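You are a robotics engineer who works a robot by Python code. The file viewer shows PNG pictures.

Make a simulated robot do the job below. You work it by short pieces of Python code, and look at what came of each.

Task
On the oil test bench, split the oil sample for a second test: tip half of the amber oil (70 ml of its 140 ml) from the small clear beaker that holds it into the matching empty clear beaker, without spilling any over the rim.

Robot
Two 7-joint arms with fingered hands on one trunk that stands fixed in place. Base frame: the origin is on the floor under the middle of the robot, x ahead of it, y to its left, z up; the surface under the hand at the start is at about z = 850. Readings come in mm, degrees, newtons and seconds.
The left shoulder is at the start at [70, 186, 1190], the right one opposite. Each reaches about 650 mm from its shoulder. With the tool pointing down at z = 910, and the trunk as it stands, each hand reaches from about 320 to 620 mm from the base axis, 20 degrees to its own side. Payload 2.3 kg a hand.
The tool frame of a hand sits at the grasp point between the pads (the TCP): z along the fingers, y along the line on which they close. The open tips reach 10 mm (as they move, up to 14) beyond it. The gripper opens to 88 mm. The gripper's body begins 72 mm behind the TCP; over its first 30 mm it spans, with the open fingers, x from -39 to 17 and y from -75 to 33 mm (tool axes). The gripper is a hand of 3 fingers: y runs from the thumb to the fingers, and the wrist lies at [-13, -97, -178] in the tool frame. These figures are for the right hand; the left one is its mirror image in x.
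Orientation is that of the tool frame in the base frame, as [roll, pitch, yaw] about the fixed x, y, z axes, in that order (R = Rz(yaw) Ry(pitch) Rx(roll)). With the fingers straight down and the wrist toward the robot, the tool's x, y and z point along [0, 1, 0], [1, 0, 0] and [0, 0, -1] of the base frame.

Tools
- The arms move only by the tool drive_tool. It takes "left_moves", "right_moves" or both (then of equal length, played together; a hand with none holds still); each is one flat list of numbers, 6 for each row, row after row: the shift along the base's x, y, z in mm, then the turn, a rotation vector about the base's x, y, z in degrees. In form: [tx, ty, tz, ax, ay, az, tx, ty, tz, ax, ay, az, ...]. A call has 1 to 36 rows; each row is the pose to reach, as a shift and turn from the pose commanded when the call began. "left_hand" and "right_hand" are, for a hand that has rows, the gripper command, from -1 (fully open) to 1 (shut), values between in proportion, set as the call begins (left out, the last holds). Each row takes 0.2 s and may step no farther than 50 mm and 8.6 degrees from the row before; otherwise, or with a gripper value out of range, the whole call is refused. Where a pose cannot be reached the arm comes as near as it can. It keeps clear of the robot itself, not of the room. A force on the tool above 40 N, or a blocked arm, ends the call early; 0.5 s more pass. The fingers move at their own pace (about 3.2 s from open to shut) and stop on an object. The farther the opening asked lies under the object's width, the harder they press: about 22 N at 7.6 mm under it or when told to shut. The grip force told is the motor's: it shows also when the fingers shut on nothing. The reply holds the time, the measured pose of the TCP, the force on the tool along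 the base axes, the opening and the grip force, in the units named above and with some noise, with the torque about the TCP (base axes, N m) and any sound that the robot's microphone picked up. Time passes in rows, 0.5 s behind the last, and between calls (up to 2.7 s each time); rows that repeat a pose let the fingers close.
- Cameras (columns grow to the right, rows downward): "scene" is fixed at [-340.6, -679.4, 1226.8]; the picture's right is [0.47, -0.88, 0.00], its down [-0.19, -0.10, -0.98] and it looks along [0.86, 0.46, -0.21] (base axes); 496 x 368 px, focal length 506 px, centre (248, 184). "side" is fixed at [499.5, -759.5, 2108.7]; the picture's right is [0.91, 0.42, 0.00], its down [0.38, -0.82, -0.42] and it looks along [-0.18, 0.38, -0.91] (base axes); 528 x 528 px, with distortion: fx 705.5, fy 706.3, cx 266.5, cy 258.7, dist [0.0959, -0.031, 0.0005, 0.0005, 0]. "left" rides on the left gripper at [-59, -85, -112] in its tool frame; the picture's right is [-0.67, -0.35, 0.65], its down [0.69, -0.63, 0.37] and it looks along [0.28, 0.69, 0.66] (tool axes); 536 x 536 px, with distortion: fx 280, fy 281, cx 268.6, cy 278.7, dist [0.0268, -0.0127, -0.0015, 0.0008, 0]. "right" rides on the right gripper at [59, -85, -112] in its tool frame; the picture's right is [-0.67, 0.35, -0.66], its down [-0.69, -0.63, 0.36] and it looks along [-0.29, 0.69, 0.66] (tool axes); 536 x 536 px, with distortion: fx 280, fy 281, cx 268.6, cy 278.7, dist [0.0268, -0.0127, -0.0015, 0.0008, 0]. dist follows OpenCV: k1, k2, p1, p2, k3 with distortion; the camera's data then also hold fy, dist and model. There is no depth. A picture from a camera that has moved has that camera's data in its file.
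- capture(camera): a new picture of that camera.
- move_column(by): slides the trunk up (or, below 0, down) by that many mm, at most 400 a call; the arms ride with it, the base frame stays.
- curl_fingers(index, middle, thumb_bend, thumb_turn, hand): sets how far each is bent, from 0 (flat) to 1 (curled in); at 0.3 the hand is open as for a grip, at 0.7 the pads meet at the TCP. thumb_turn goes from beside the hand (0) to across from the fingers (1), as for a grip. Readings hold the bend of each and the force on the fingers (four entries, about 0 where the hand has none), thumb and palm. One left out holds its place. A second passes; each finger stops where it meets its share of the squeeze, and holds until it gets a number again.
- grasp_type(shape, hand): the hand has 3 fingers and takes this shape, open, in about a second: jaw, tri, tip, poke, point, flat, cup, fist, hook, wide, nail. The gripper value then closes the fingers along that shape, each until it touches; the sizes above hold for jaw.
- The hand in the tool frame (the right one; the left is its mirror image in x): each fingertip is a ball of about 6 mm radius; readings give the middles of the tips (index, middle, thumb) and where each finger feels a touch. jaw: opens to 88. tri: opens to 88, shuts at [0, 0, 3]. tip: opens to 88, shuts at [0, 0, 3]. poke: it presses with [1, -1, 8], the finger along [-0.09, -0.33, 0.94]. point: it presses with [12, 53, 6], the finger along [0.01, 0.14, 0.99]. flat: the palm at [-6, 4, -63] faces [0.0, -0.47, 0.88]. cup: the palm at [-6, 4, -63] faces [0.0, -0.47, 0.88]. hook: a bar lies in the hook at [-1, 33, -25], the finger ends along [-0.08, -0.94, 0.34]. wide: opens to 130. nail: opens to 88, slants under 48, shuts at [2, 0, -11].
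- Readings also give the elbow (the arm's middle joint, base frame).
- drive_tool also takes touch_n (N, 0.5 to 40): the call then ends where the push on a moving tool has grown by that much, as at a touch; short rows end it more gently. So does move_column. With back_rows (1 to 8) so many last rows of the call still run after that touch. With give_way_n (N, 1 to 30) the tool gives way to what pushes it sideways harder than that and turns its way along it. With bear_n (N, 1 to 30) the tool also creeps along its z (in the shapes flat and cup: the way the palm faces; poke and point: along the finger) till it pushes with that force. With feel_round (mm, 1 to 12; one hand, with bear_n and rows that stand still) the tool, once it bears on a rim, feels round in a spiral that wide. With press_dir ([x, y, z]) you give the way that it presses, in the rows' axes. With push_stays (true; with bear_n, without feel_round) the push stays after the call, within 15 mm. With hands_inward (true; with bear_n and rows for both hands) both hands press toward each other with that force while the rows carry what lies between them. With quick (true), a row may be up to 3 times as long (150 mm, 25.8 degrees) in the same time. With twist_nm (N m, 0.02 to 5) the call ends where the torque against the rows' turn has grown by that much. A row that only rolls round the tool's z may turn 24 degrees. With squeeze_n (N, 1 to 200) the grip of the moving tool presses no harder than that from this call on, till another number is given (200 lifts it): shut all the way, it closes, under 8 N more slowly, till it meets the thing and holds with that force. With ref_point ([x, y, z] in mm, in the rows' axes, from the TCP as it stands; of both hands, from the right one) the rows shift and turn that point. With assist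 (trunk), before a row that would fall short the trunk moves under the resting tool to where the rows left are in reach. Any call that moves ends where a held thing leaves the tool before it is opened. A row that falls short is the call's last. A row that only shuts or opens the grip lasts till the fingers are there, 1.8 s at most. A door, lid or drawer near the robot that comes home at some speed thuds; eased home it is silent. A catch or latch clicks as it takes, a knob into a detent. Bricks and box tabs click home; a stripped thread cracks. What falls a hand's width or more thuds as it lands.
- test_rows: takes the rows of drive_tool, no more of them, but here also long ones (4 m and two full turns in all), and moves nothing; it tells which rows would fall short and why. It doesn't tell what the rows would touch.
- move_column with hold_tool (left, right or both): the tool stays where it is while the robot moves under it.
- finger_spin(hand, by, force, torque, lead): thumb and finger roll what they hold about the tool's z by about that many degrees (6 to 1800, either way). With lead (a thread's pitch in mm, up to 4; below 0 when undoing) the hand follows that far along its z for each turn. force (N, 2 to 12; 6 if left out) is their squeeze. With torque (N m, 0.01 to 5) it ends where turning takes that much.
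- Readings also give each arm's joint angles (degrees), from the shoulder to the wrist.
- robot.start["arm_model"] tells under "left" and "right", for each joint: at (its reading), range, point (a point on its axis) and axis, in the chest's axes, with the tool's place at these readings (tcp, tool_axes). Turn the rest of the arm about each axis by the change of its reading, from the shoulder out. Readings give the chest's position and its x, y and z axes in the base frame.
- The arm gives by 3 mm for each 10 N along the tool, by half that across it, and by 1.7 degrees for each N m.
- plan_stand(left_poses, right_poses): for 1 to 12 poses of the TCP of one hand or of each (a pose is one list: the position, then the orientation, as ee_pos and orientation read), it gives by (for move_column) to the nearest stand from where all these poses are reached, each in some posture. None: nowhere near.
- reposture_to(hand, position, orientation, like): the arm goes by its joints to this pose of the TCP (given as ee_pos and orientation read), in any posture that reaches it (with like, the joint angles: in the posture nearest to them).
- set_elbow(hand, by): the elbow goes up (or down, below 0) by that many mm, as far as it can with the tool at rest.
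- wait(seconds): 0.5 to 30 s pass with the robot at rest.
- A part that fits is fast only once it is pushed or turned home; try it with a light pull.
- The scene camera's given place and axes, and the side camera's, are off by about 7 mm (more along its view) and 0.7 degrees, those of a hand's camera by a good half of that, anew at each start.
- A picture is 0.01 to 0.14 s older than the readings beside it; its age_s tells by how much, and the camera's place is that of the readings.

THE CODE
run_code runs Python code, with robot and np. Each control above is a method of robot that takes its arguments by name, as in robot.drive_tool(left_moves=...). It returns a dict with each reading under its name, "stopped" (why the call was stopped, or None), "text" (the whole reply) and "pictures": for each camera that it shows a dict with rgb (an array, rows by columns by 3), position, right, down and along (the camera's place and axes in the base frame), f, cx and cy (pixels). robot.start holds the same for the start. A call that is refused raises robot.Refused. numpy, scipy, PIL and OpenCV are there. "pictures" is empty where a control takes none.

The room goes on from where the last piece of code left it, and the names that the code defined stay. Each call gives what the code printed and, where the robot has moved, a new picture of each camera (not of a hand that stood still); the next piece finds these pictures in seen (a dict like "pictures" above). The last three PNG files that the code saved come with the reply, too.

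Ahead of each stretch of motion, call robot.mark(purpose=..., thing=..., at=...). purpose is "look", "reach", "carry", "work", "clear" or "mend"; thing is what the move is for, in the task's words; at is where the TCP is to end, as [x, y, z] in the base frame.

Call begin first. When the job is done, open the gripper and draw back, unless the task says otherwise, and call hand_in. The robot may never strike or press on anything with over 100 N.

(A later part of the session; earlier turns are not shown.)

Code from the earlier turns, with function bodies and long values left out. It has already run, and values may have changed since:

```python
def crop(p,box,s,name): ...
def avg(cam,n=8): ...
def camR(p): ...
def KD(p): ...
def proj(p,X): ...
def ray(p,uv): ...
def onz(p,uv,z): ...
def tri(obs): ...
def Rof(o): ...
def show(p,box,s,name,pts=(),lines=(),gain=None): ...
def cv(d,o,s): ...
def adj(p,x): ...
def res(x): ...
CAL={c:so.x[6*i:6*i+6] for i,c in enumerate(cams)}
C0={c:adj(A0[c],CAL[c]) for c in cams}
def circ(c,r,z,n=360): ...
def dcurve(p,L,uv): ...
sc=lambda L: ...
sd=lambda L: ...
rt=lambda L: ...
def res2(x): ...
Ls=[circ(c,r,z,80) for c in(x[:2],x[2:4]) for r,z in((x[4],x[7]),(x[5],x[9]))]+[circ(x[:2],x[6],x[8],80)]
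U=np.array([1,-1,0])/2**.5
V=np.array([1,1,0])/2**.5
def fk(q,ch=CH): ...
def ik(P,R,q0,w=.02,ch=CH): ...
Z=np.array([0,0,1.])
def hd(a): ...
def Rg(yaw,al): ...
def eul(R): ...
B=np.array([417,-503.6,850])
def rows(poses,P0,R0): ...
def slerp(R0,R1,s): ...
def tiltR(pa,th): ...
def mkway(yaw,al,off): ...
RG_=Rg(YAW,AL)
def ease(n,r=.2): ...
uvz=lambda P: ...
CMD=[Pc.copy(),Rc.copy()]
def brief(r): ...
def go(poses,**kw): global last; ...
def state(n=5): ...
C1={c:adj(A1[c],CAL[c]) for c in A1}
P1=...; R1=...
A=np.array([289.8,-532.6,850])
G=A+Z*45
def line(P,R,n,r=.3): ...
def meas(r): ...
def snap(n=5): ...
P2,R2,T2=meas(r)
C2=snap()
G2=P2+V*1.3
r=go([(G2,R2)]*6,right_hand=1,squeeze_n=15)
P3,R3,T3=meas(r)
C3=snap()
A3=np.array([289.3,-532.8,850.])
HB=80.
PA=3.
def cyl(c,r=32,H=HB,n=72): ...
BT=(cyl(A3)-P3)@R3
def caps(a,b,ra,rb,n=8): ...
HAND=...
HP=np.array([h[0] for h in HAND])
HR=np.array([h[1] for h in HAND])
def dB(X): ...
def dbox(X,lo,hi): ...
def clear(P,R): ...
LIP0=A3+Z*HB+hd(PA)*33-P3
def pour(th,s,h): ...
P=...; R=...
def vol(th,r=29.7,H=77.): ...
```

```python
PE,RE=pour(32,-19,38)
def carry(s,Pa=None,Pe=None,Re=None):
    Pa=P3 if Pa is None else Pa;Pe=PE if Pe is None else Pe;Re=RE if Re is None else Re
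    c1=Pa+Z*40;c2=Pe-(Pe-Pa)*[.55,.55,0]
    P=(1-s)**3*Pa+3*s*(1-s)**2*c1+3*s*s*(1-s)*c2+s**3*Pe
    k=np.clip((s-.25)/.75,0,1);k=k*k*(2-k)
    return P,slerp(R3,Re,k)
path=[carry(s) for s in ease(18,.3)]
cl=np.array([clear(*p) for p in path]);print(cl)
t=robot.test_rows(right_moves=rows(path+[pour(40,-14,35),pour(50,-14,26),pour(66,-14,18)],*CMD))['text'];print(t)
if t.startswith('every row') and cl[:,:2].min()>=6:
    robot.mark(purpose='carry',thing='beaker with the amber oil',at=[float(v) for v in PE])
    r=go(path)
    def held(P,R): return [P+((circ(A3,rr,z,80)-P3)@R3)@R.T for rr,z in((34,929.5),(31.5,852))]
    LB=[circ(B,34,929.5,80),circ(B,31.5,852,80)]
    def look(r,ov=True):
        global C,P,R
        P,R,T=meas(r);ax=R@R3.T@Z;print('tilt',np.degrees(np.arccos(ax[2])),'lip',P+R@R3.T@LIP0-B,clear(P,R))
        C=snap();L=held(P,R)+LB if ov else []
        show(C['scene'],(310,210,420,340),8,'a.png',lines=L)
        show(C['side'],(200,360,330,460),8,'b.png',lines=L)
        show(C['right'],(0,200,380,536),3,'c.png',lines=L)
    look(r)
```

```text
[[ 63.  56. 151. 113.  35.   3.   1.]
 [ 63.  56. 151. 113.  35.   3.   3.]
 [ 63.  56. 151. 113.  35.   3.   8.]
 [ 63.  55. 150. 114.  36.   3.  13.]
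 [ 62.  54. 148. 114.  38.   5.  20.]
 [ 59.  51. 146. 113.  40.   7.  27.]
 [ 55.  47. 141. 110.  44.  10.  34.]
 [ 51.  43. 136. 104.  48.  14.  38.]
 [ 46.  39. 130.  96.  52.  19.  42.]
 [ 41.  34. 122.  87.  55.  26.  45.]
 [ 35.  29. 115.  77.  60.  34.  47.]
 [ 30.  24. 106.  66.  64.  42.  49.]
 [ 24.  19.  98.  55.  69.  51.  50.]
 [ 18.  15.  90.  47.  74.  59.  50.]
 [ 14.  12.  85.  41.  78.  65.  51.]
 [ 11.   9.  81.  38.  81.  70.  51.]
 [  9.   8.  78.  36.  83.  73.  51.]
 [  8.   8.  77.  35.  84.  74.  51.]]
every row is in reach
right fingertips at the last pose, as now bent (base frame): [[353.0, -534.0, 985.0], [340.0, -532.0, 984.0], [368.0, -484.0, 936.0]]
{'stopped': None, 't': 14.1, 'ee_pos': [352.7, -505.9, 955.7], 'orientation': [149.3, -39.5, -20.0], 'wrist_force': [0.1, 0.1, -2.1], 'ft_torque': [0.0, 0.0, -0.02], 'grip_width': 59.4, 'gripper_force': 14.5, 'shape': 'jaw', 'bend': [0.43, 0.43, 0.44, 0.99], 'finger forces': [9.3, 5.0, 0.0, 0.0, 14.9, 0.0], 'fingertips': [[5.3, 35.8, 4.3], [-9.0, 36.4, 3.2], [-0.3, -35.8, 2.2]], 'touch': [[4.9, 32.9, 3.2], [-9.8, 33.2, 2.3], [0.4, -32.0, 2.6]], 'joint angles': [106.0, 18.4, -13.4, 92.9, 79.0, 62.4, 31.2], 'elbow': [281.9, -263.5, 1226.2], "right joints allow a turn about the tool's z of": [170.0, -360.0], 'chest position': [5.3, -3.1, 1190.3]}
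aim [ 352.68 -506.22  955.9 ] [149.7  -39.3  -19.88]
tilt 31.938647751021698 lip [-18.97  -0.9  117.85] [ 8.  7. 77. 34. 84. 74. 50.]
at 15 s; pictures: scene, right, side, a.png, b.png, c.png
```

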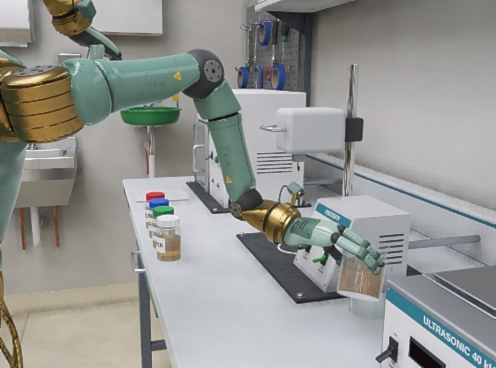

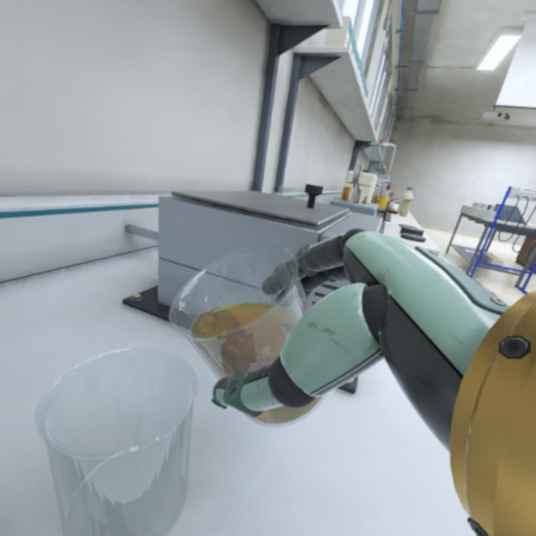

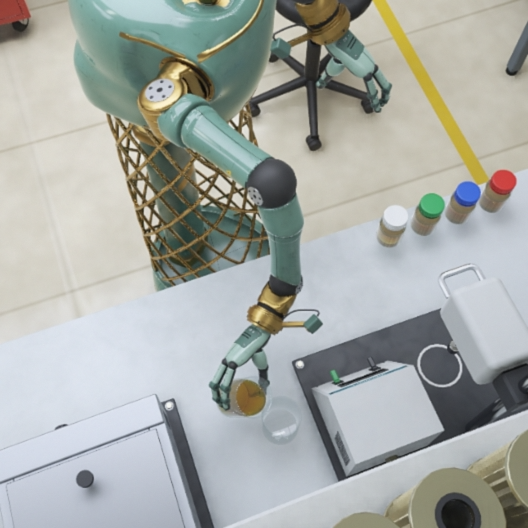

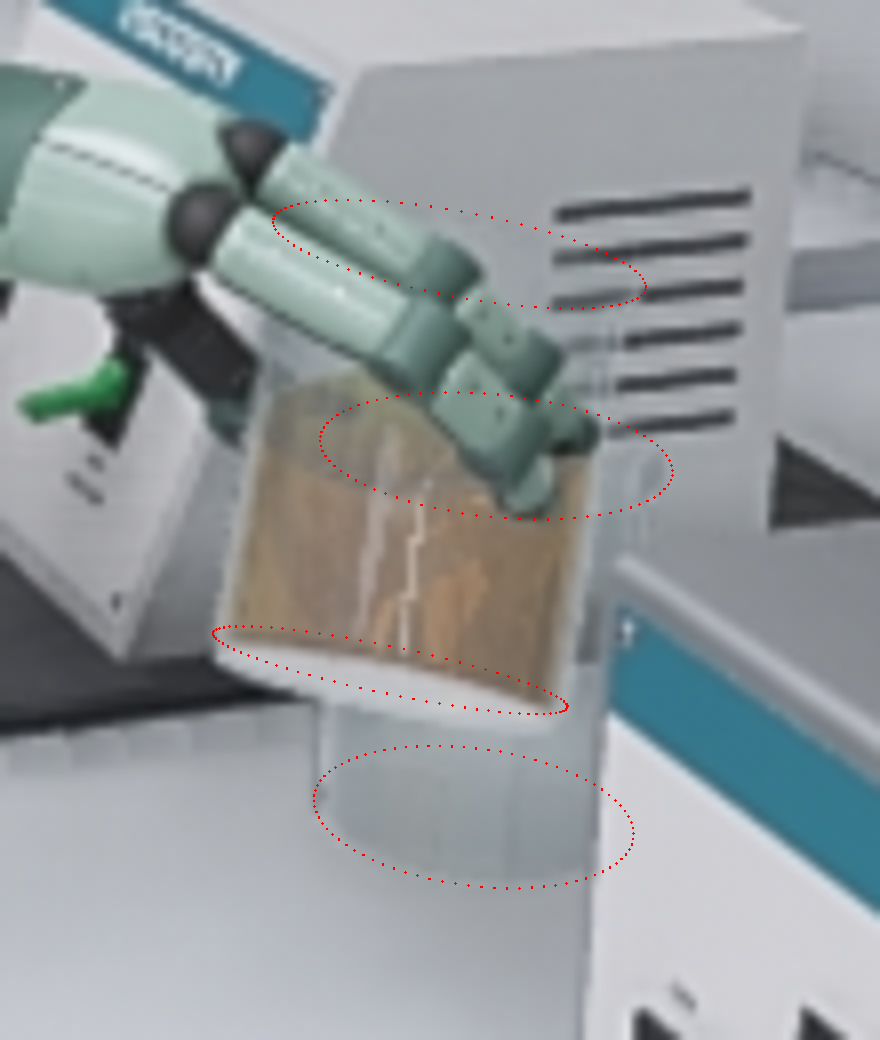

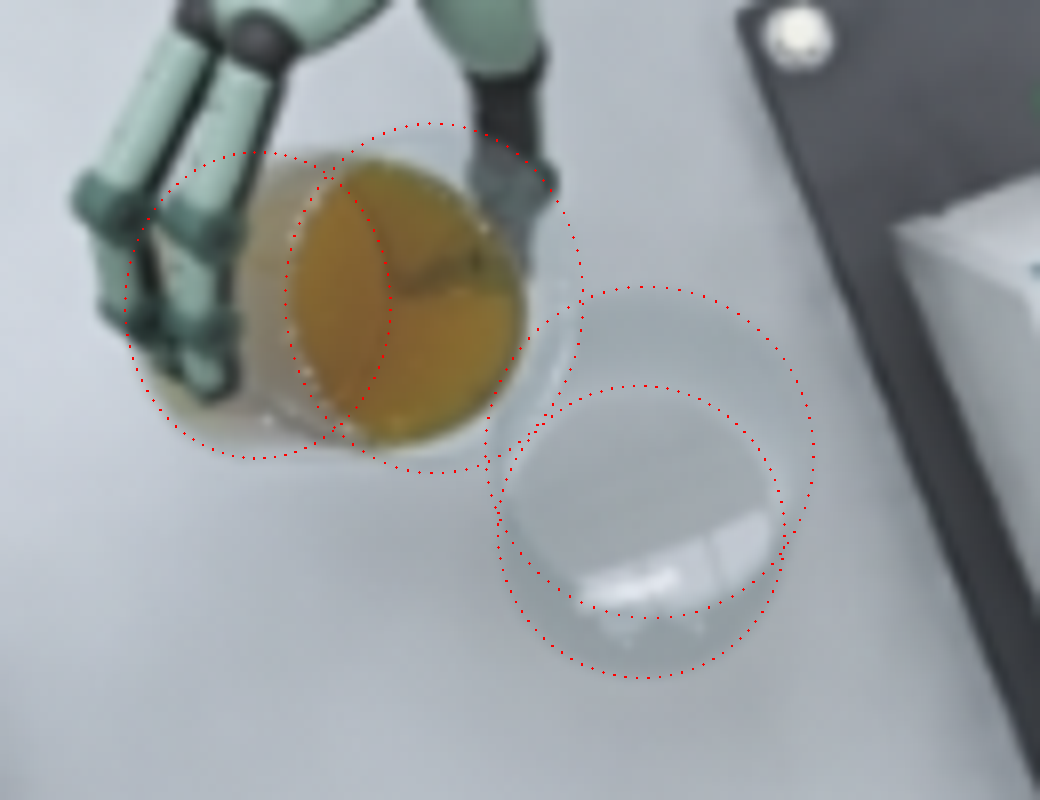

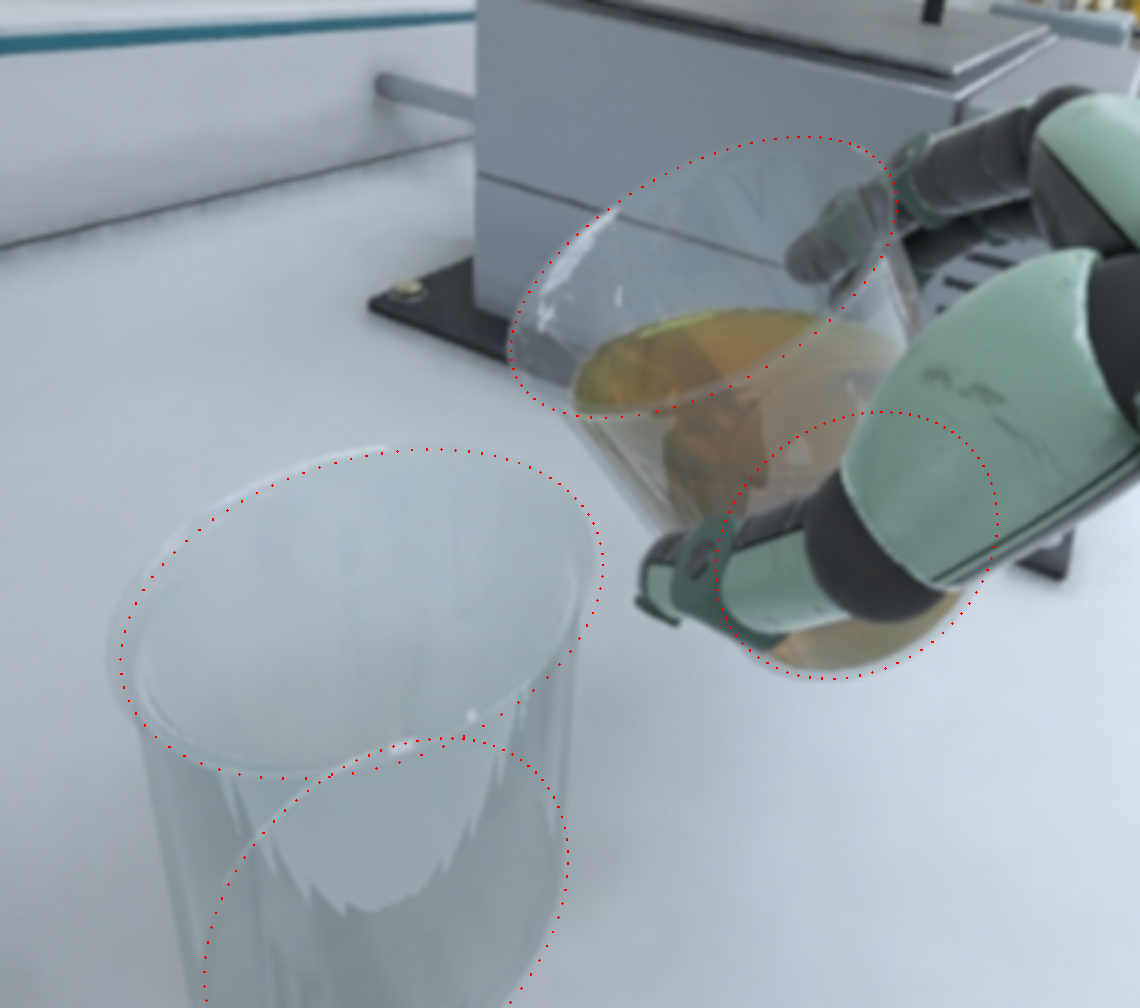

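```python
C32=C;P32,R32=P,R
TH=[32,36,40,45,50,55,60,65,70];SS=[-19,-16,-13,-13,-13,-13,-13,-13,-13];HH=[38,37.5,37,32,28,25,22,19.5,18]
def pp(th): return pour(th,np.interp(th,TH,SS),np.interp(th,TH,HH))
ths=[33,35,37,39,40.5]+list(np.arange(42,54.1,1))
robot.mark(purpose='work',thing='tip half of the amber oil into the empty beaker',at=[float(v) for v in pp(62)[0]])
r=go([pp(t) for t in ths])
first=robot.capture(camera='right')['pictures']['right']
look(r,ov=False)
```

```text
{'stopped': None, 't': 18.6, 'ee_pos': [358.0, -507.3, 960.4], 'orientation': [140.6, -18.8, -15.7], 'wrist_force': [-0.3, -0.1, -1.8], 'ft_torque': [-0.01, 0.0, 0.03], 'grip_width': 59.4, 'gripper_force': 15.1, 'shape': 'jaw', 'bend': [0.43, 0.43, 0.44, 0.99], 'finger forces': [9.3, 4.8, 0.0, 0.0, 15.2, 0.0], 'fingertips': [[5.3, 35.8, 4.3], [-9.0, 36.4, 3.2], [-0.3, -35.8, 2.2]], 'touch': [[5.4, 31.7, 2.6], [-9.5, 32.8, 3.5], [0.2, -32.0, 3.6]], 'joint angles': [103.5, 17.4, -11.3, 82.2, 89.3, 68.6, -1.5], 'elbow': [284.4, -258.3, 1218.7], "right joints allow a turn about the tool's z of": [240.0, -360.0], 'chest position': [5.5, -3.0, 1190.4]}
aim [ 357.45 -505.97  961.38] [140.86 -18.67 -15.51]
tilt 53.959525811262345 lip [-12.42  -2.26 104.66] [ 8.  7. 71.  2. 81. 90. 58.]
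at 22 s; pictures: scene, right, side, a.png, b.png, c.png
```

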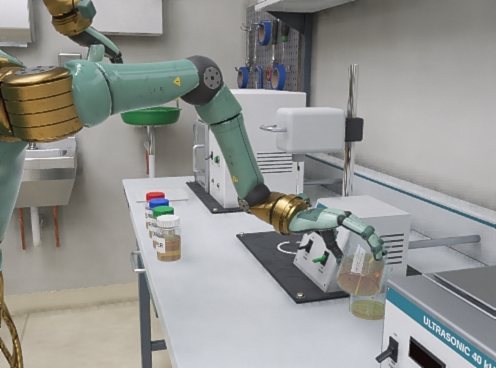

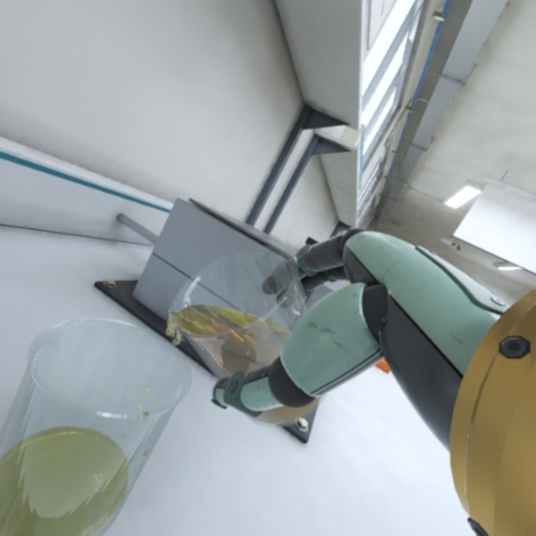

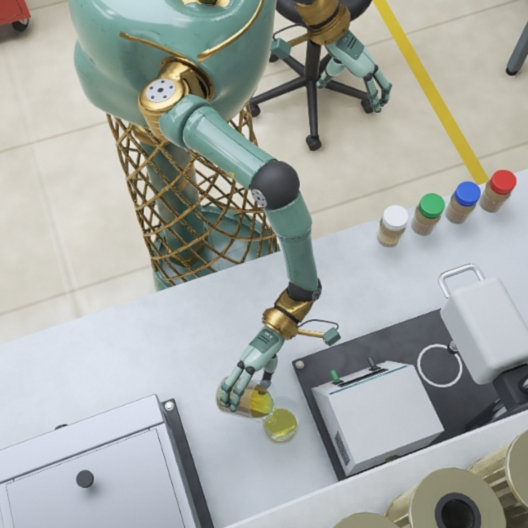

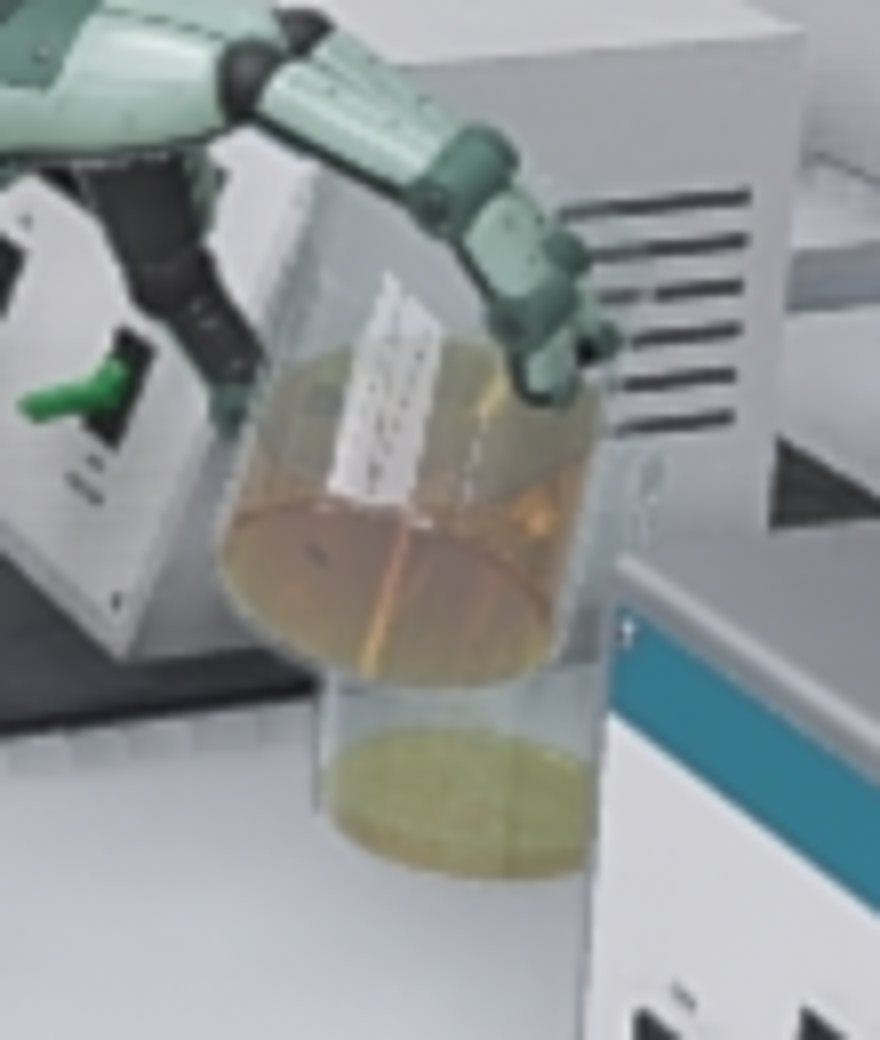

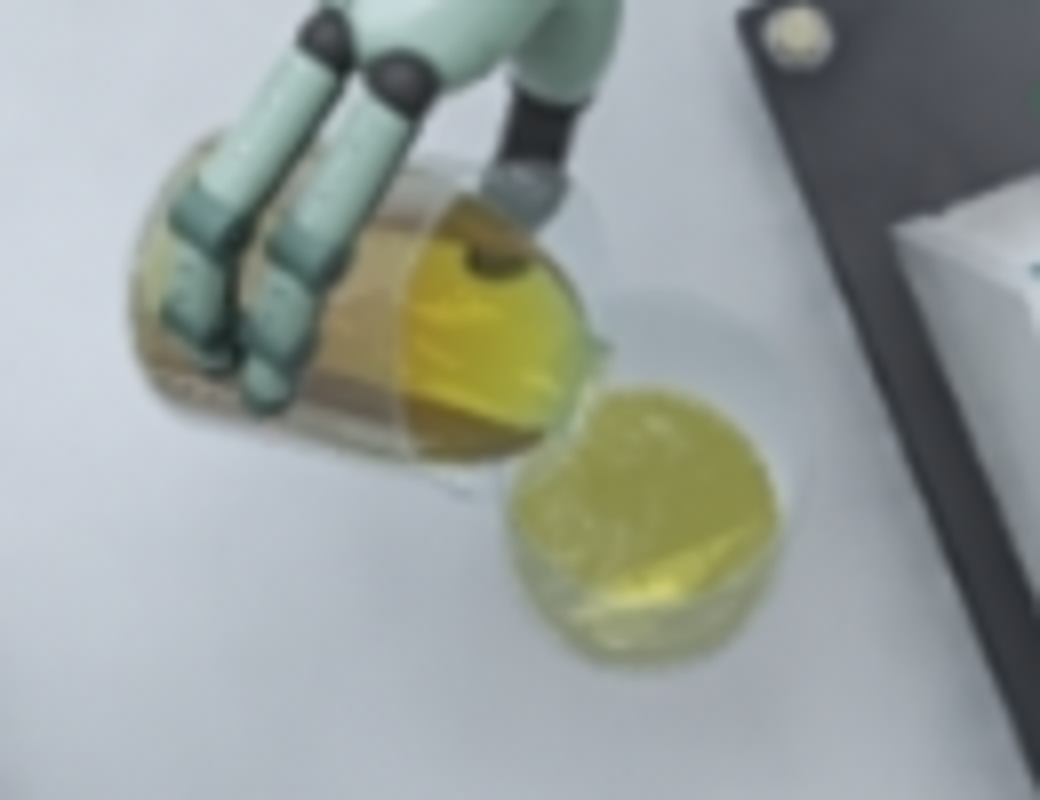

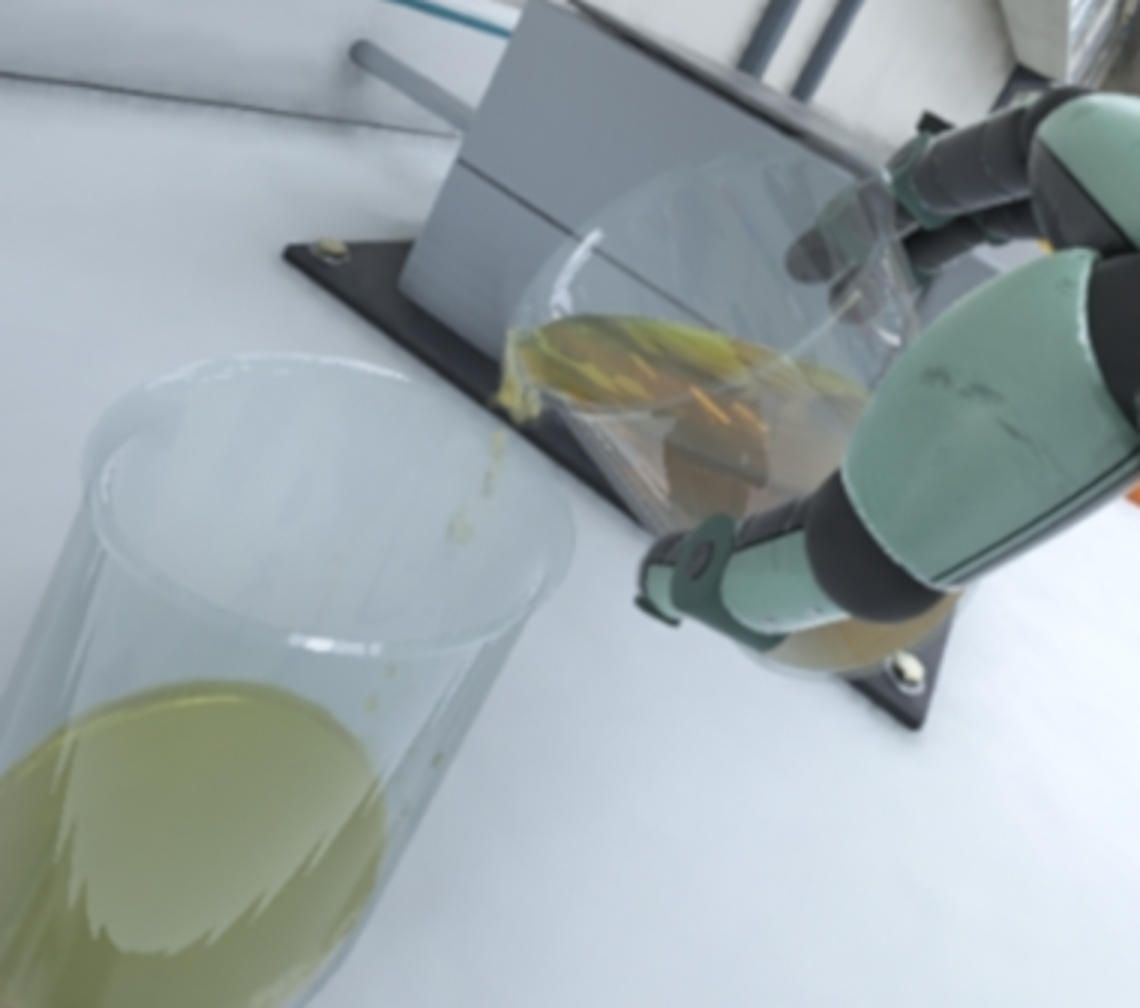

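```python
C54=C
lip=P+R@R3.T@LIP0
vl=[lip-Z*k for k in range(0,100,4)]
f1=adj(first,CAL['right']);s1=adj(seen['right'],CAL['right']);sS=adj(seen['scene'],CAL['scene'])
show(f1,(0,280,240,536),4,'a.png',lines=[vl])
show(s1,(0,280,240,536),4,'b.png',lines=[vl,circ(B,29.6,860,90)])
show(sS,(340,280,395,330),16,'c.png',lines=[circ(B,29.6,860,90),circ(B,29.6,852.5,90)])
```

```text
at 22 s; pictures: a.png, b.png, c.png
```

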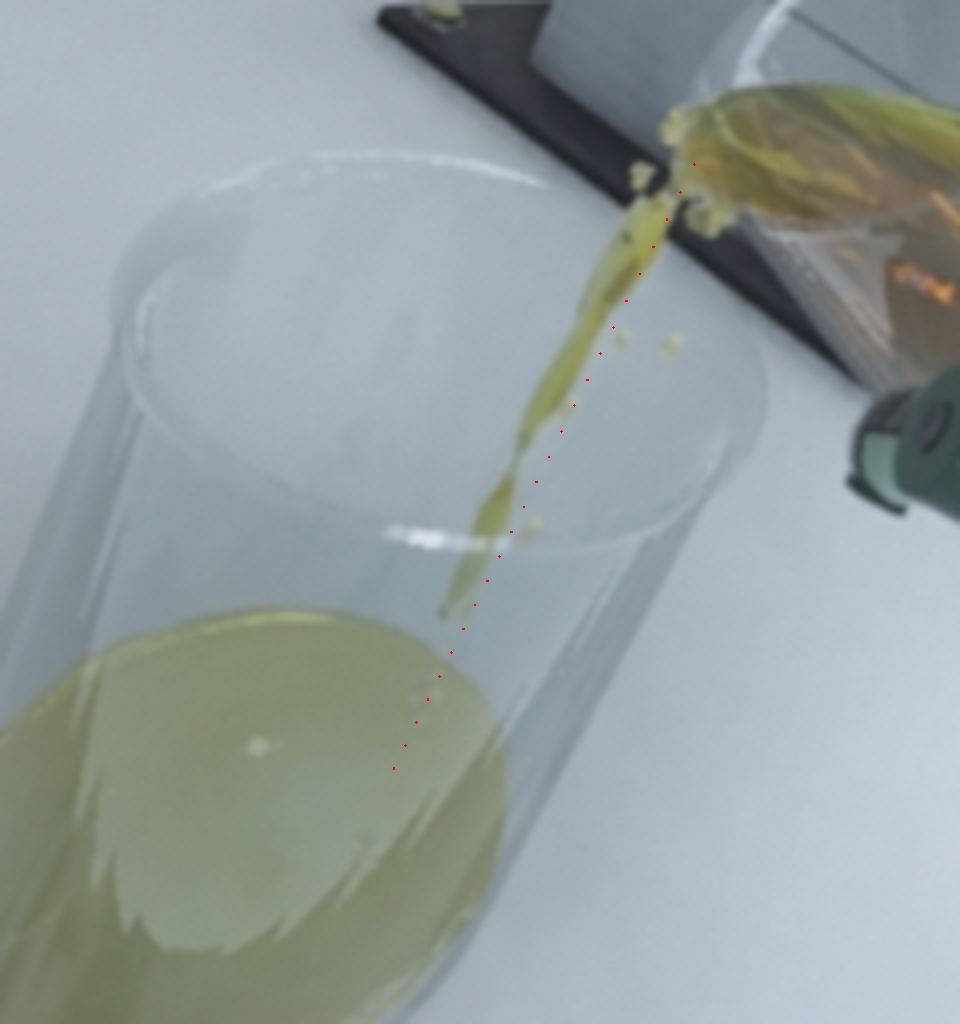

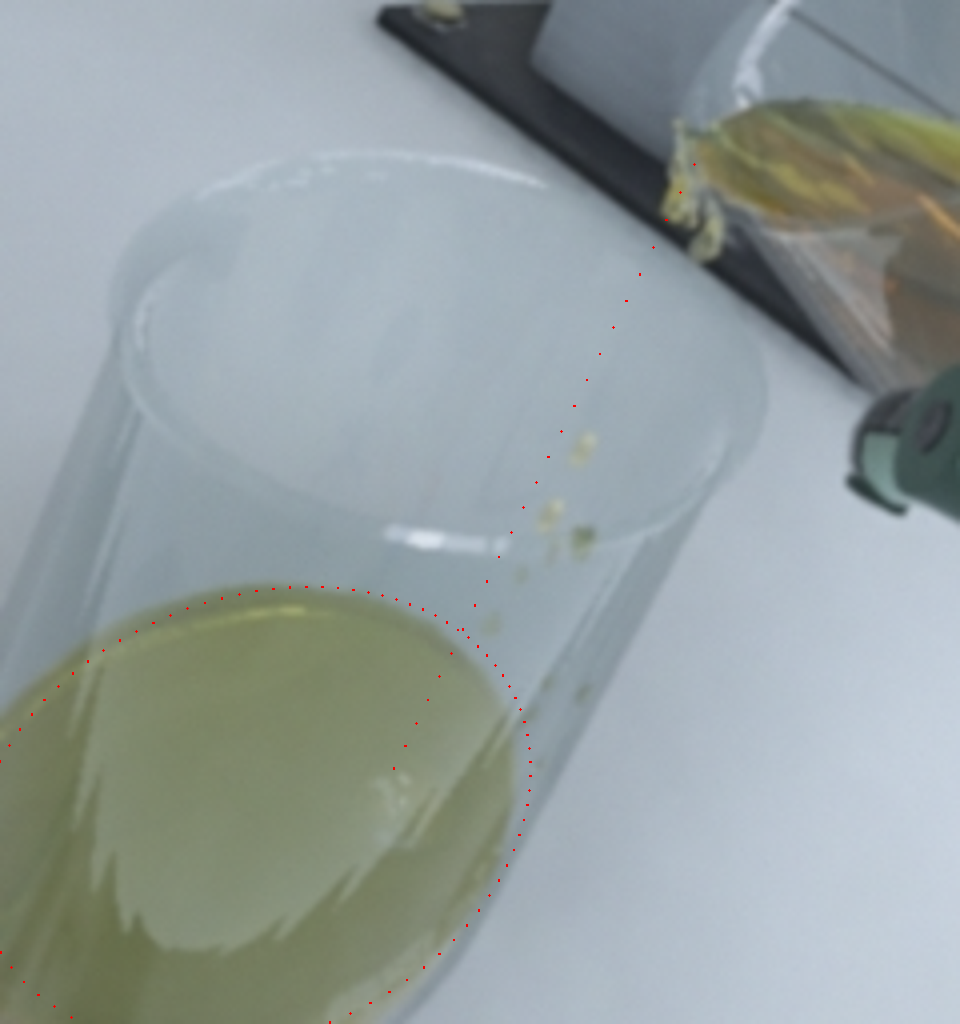

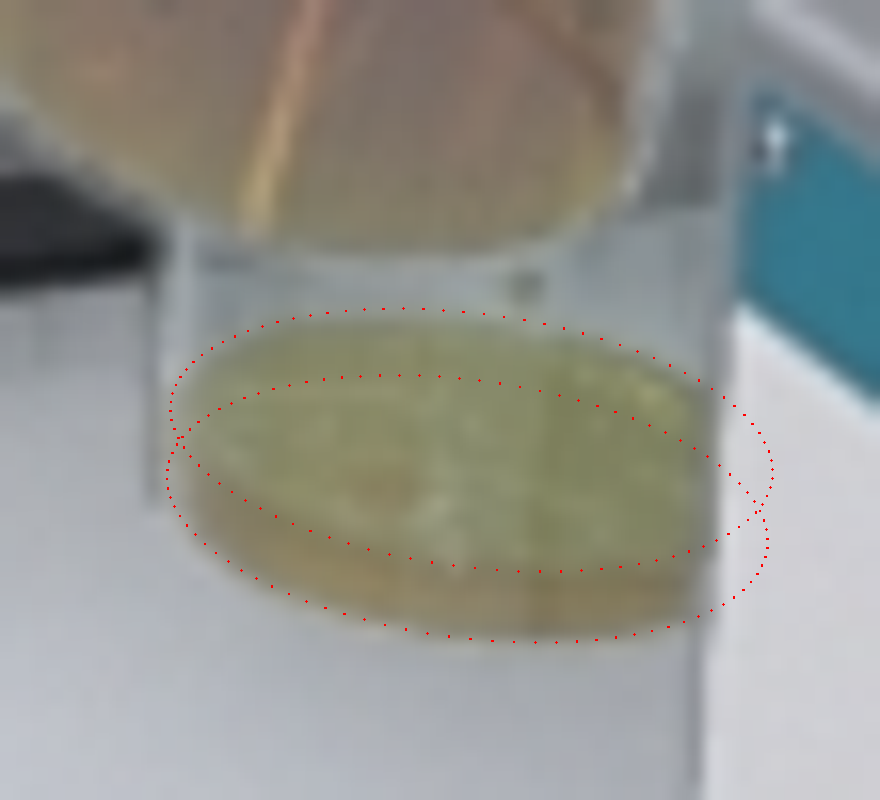

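```python
TH=[32,36,40,45,50,54,56,58,60,65,70];SS=[-19,-16,-13,-13,-13,-13,-7,-4,-4,-4,-4];HH=[38,37.5,37,32,28,25.6,28.5,29,27.5,24,21]
def pp(th):
    Pp,Rp=pour(th,np.interp(th,TH,SS),np.interp(th,TH,HH));return Pp+np.array([0,np.interp(th,[54,57],[0,1.5]),0]),Rp
ths=list(np.arange(54.6,63.01,.7))
print(np.array([clear(*pp(t)) for t in ths+[66,68]])[:,:2].T)
r=go([pp(t) for t in ths])
first=adj(robot.capture(camera='right')['pictures']['right'],CAL['right'])
r=robot.wait(seconds=1.5);brief(r)
P,R,T=meas(r);print('tilt',np.degrees(np.arccos((R@R3.T@Z)[2])),'lip',P+R@R3.T@LIP0-B)
C=snap(1)
show(first,(0,260,260,536),4,'a.png',lines=[circ(B,29.4,877,90)])
show(C['right'],(0,260,260,536),4,'b.png',lines=[circ(B,29.4,877,90),circ(B,34,929.5,90)])
show(C['scene'],(340,270,395,330),16,'c.png',lines=[circ(B,29.4,877,90),circ(B,29,852.5,90)])
```

```text
[[10.  9. 10. 10. 10. 10. 10. 10. 10. 10. 10. 10. 10. 10. 10.]
 [ 8.  8.  7.  7.  8.  8.  8.  7.  7.  7.  8.  8.  8.  8.  8.]]
{'stopped': None, 't': 27.6, 'ee_pos': [368.2, -505.3, 968.0], 'orientation': [137.5, -10.2, -15.0], 'wrist_force': [0.6, -0.1, -1.5], 'ft_torque': [0.0, 0.05, 0.0], 'grip_width': 58.5, 'gripper_force': 14.7, 'shape': 'jaw', 'bend': [0.43, 0.43, 0.44, 0.99], 'finger forces': [9.6, 4.8, 0.1, 0.1, 15.3, 0.0], 'fingertips': [[5.1, 35.3, 2.0], [-9.0, 36.4, 3.2], [-0.3, -35.8, 2.2]], 'touch': [[4.3, 31.8, 2.8], [-8.8, 32.2, 2.8], [-0.5, -32.2, 2.7]], 'joint angles': [101.4, 16.8, -9.9, 75.0, 92.5, 72.5, -15.8], 'elbow': [285.9, -257.0, 1211.4], "right joints allow a turn about the tool's z of": [50.0, -140.0], 'chest position': [5.5, -2.9, 1190.4]}
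aim [ 367.91 -503.92  968.39] [137.97 -10.12 -14.79]
{'stopped': None, 't': 29.4, 'ee_pos': [368.3, -505.3, 967.9], 'orientation': [137.5, -10.2, -14.9], 'wrist_force': [0.7, -0.4, -0.9], 'mean force': [-0.09, -0.01, -1.28], 'ft_torque': [0.0, -0.01, 0.02], 'grip_width': 58.4, 'gripper_force': 14.3, 'shape': 'jaw', 'bend': [0.43, 0.43, 0.44, 0.99], 'finger forces': [9.6, 4.9, 0.1, 0.0, 15.2, 0.0], 'fingertips': [[5.7, 34.5, 2.7], [-8.4, 35.7, 3.7], [0.9, -36.0, 2.9]], 'touch': [[6.6, 32.0, 2.7], [-9.3, 32.2, 3.2], [1.3, -32.0, 3.0]], 'joint angles': [101.4, 16.8, -9.9, 75.0, 92.5, 72.5, -15.8], 'elbow': [285.9, -257.0, 1211.4], 'chest position': [5.5, -2.9, 1190.4]}
tilt 63.06575578043437 lip [ -3.61  -0.34 104.86]
at 30 s; pictures: scene, right, side, a.png, b.png, c.png
```

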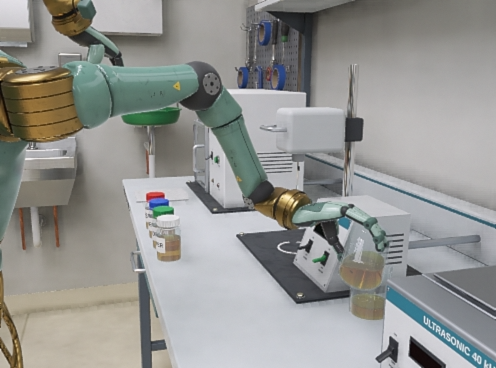

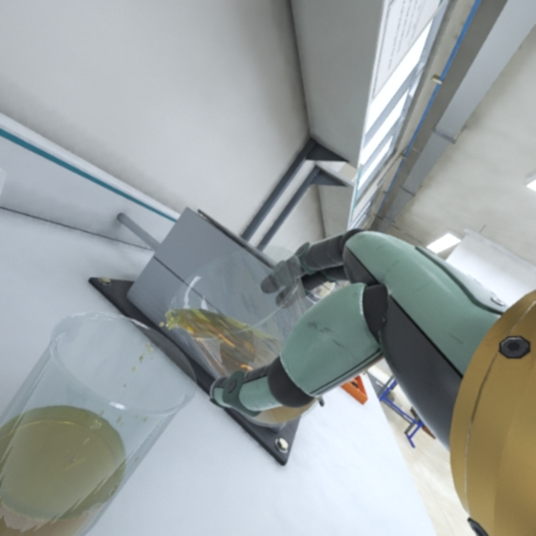

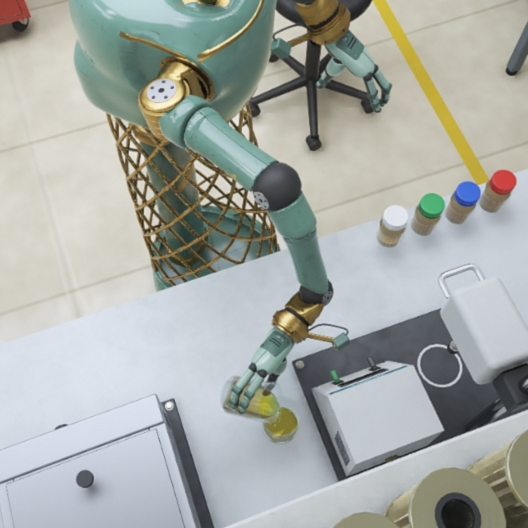

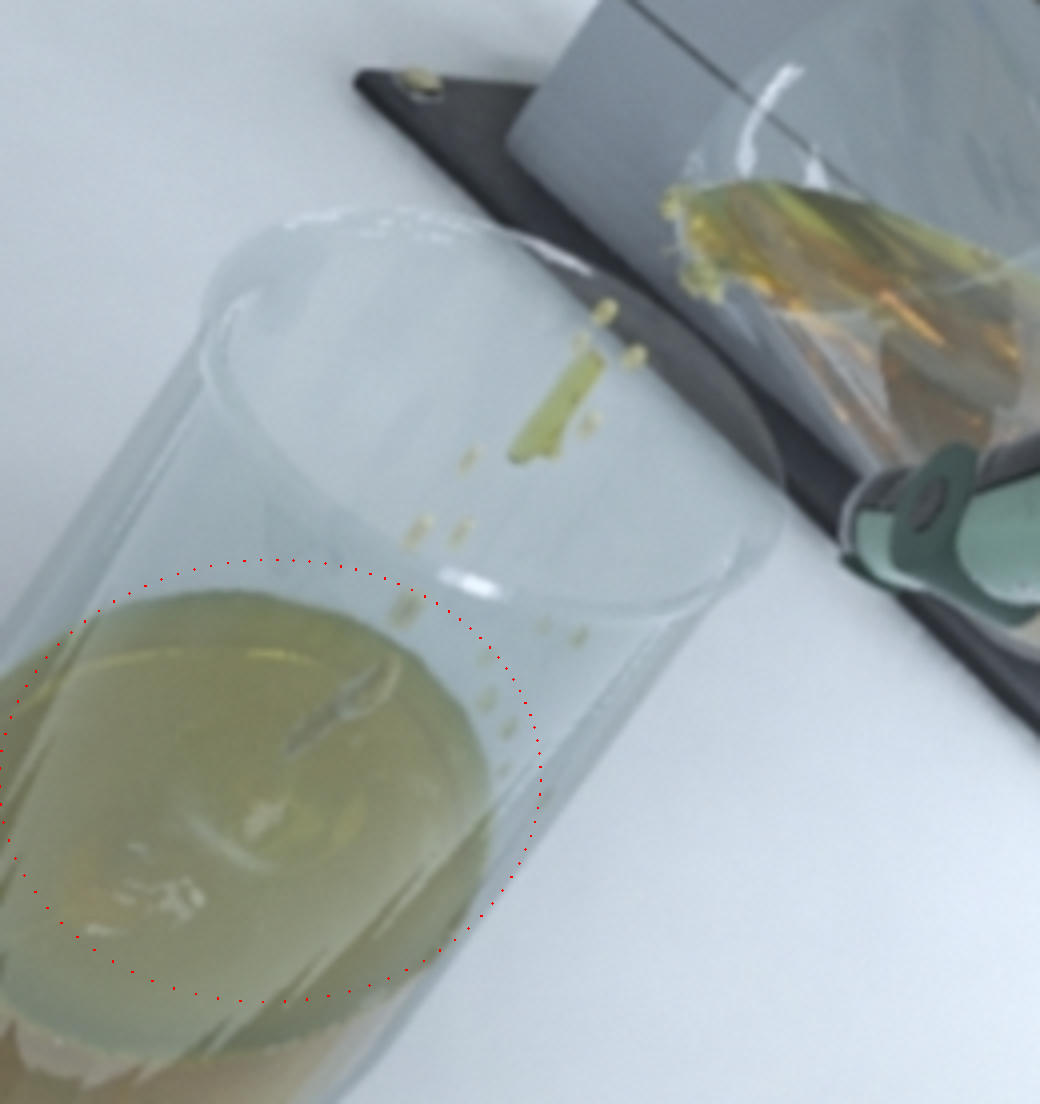

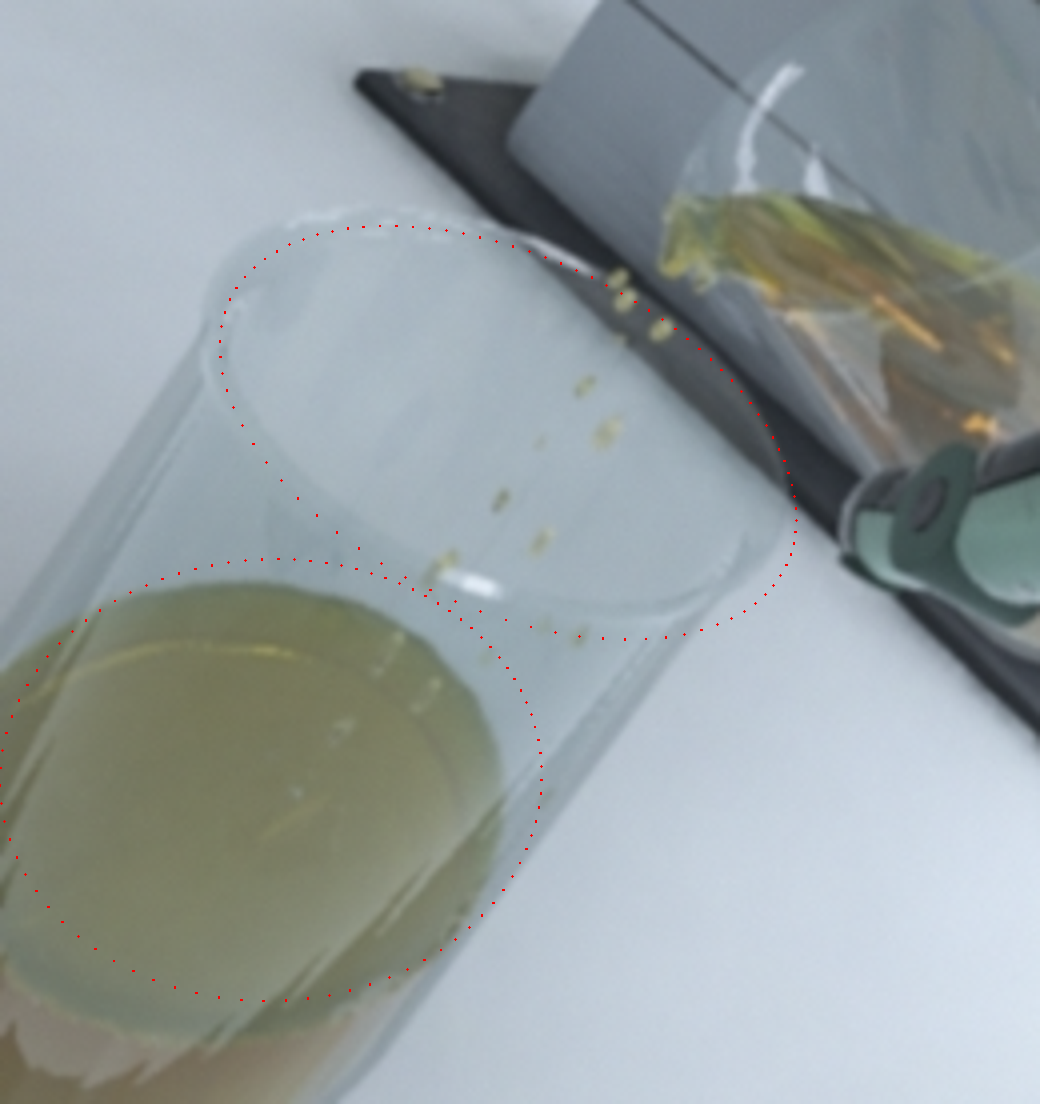

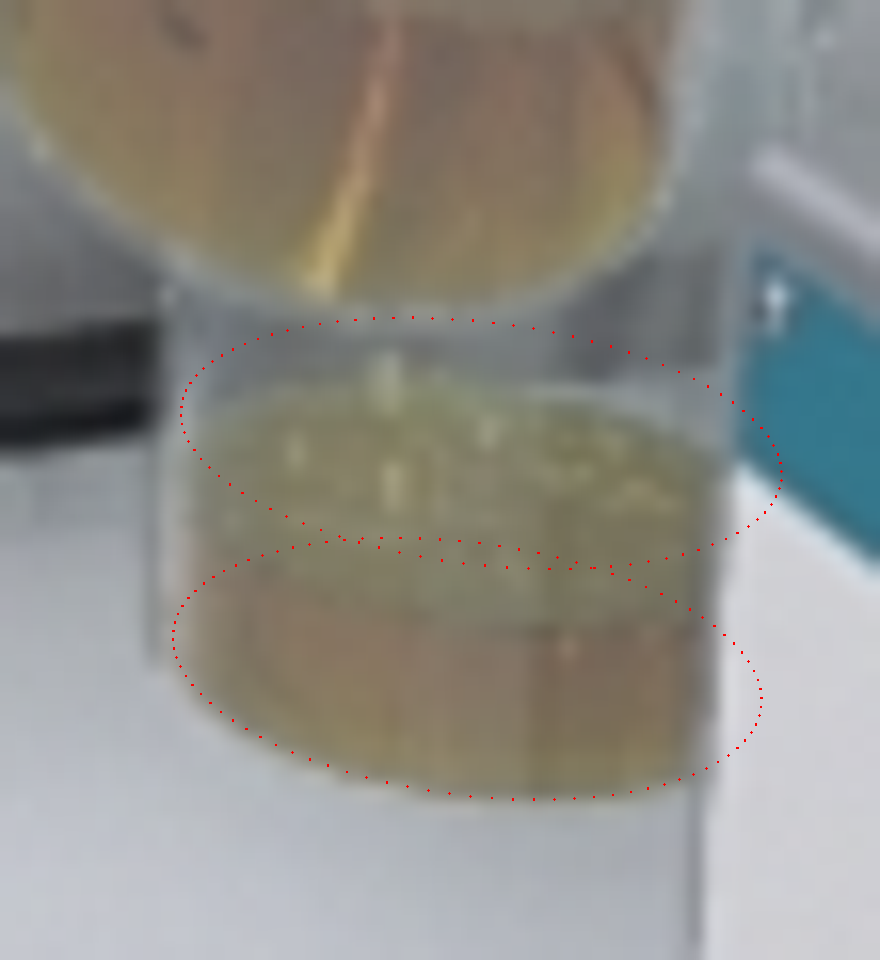

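```python
from scipy.ndimage import map_coordinates,gaussian_filter1d
C63=C
def prof(p,c,zs,r=29.2,half=35,far=False,off=0):
    a0=np.arctan2(*(p['position']-c)[[1,0]])+(np.pi if far else 0)+np.radians(off);a=a0+np.radians(np.linspace(-half,half,41));o=[]
    for z in zs:
        uv=proj(p,np.c_[c[0]+r*np.cos(a),c[1]+r*np.sin(a),np.full(41,z)])-.5
        o.append([np.median(map_coordinates(p['rgb'][:,:,k].astype(float),uv.T[::-1],order=1)) for k in range(3)])
    return np.array(o)
zs=np.arange(846,912,.25)
def cross(f,lo,hi):
    g=np.abs(gaussian_filter1d(f,5,order=1));m=(zs>lo)&(zs<hi);return zs[m][np.argmax(g[m])]
def column(p,c,lo,hi):
    n=prof(p,c,zs);f=prof(p,c,zs,far=True)
    return dict(bottom=cross(n[:,0]-n[:,2],848,856),near=cross(n[:,0]-n[:,1],lo,hi),far=cross(f[:,0]+f[:,1]-2*f[:,2],lo,hi))
print('A full',column(C0['scene'],A,890,908),column(C1['scene'],A,890,908))
print('B 54',column(sS,B,856,866))
print('B 63',column(C63['scene'],B,864,880),column(adj(seen['scene'],CAL['scene']),B,864,880))
def hl(p):
    f=prof(p,B,zs,far=True);return cross(f[:,0]+f[:,1]-2*f[:,2],855,890)
print('hand',hl(s1),hl(first),hl(C63['right']),hl(adj(seen['right'],CAL['right'])))
for H in(80,82):print(H,[(t,round(vol(t,H=H),1)) for t in(52,54,59,60,61,62,63,64,65,66,67)])
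show(adj(seen['right'],CAL['right']),(120,200,380,460),4,'a.png',lines=held(P,R))
show(C32['right'],(120,200,380,460),4,'b.png',lines=held(P32,R32))
show(adj(seen['scene'],CAL['scene']),(310,200,420,330),8,'c.png',lines=held(P,R))
```

```text
A full {'bottom': np.float64(852.75), 'near': np.float64(899.75), 'far': np.float64(899.0)} {'bottom': np.float64(852.75), 'near': np.float64(899.75), 'far': np.float64(898.75)}
B 54 {'bottom': np.float64(852.75), 'near': np.float64(860.0), 'far': np.float64(858.5)}
B 63 {'bottom': np.float64(852.75), 'near': np.float64(870.5), 'far': np.float64(879.0)} {'bottom': np.float64(852.5), 'near': np.float64(870.75), 'far': np.float64(878.75)}
hand 859.5 868.5 871.25 871.5
80 [(52, np.float64(116.3)), (54, np.float64(108.4)), (59, np.float64(87.5)), (60, np.float64(83.4)), (61, np.float64(79.4)), (62, np.float64(75.4)), (63, np.float64(71.4)), (64, np.float64(67.5)), (65, np.float64(63.7)), (66, np.float64(60.0)), (67, np.float64(56.3))]
82 [(52, np.float64(121.9)), (54, np.float64(114.0)), (59, np.float64(92.4)), (60, np.float64(88.1)), (61, np.float64(83.9)), (62, np.float64(79.7)), (63, np.float64(75.5)), (64, np.float64(71.4)), (65, np.float64(67.4)), (66, np.float64(63.5)), (67, np.float64(59.6))]
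at 30 s; pictures: a.png, b.png, c.png
```

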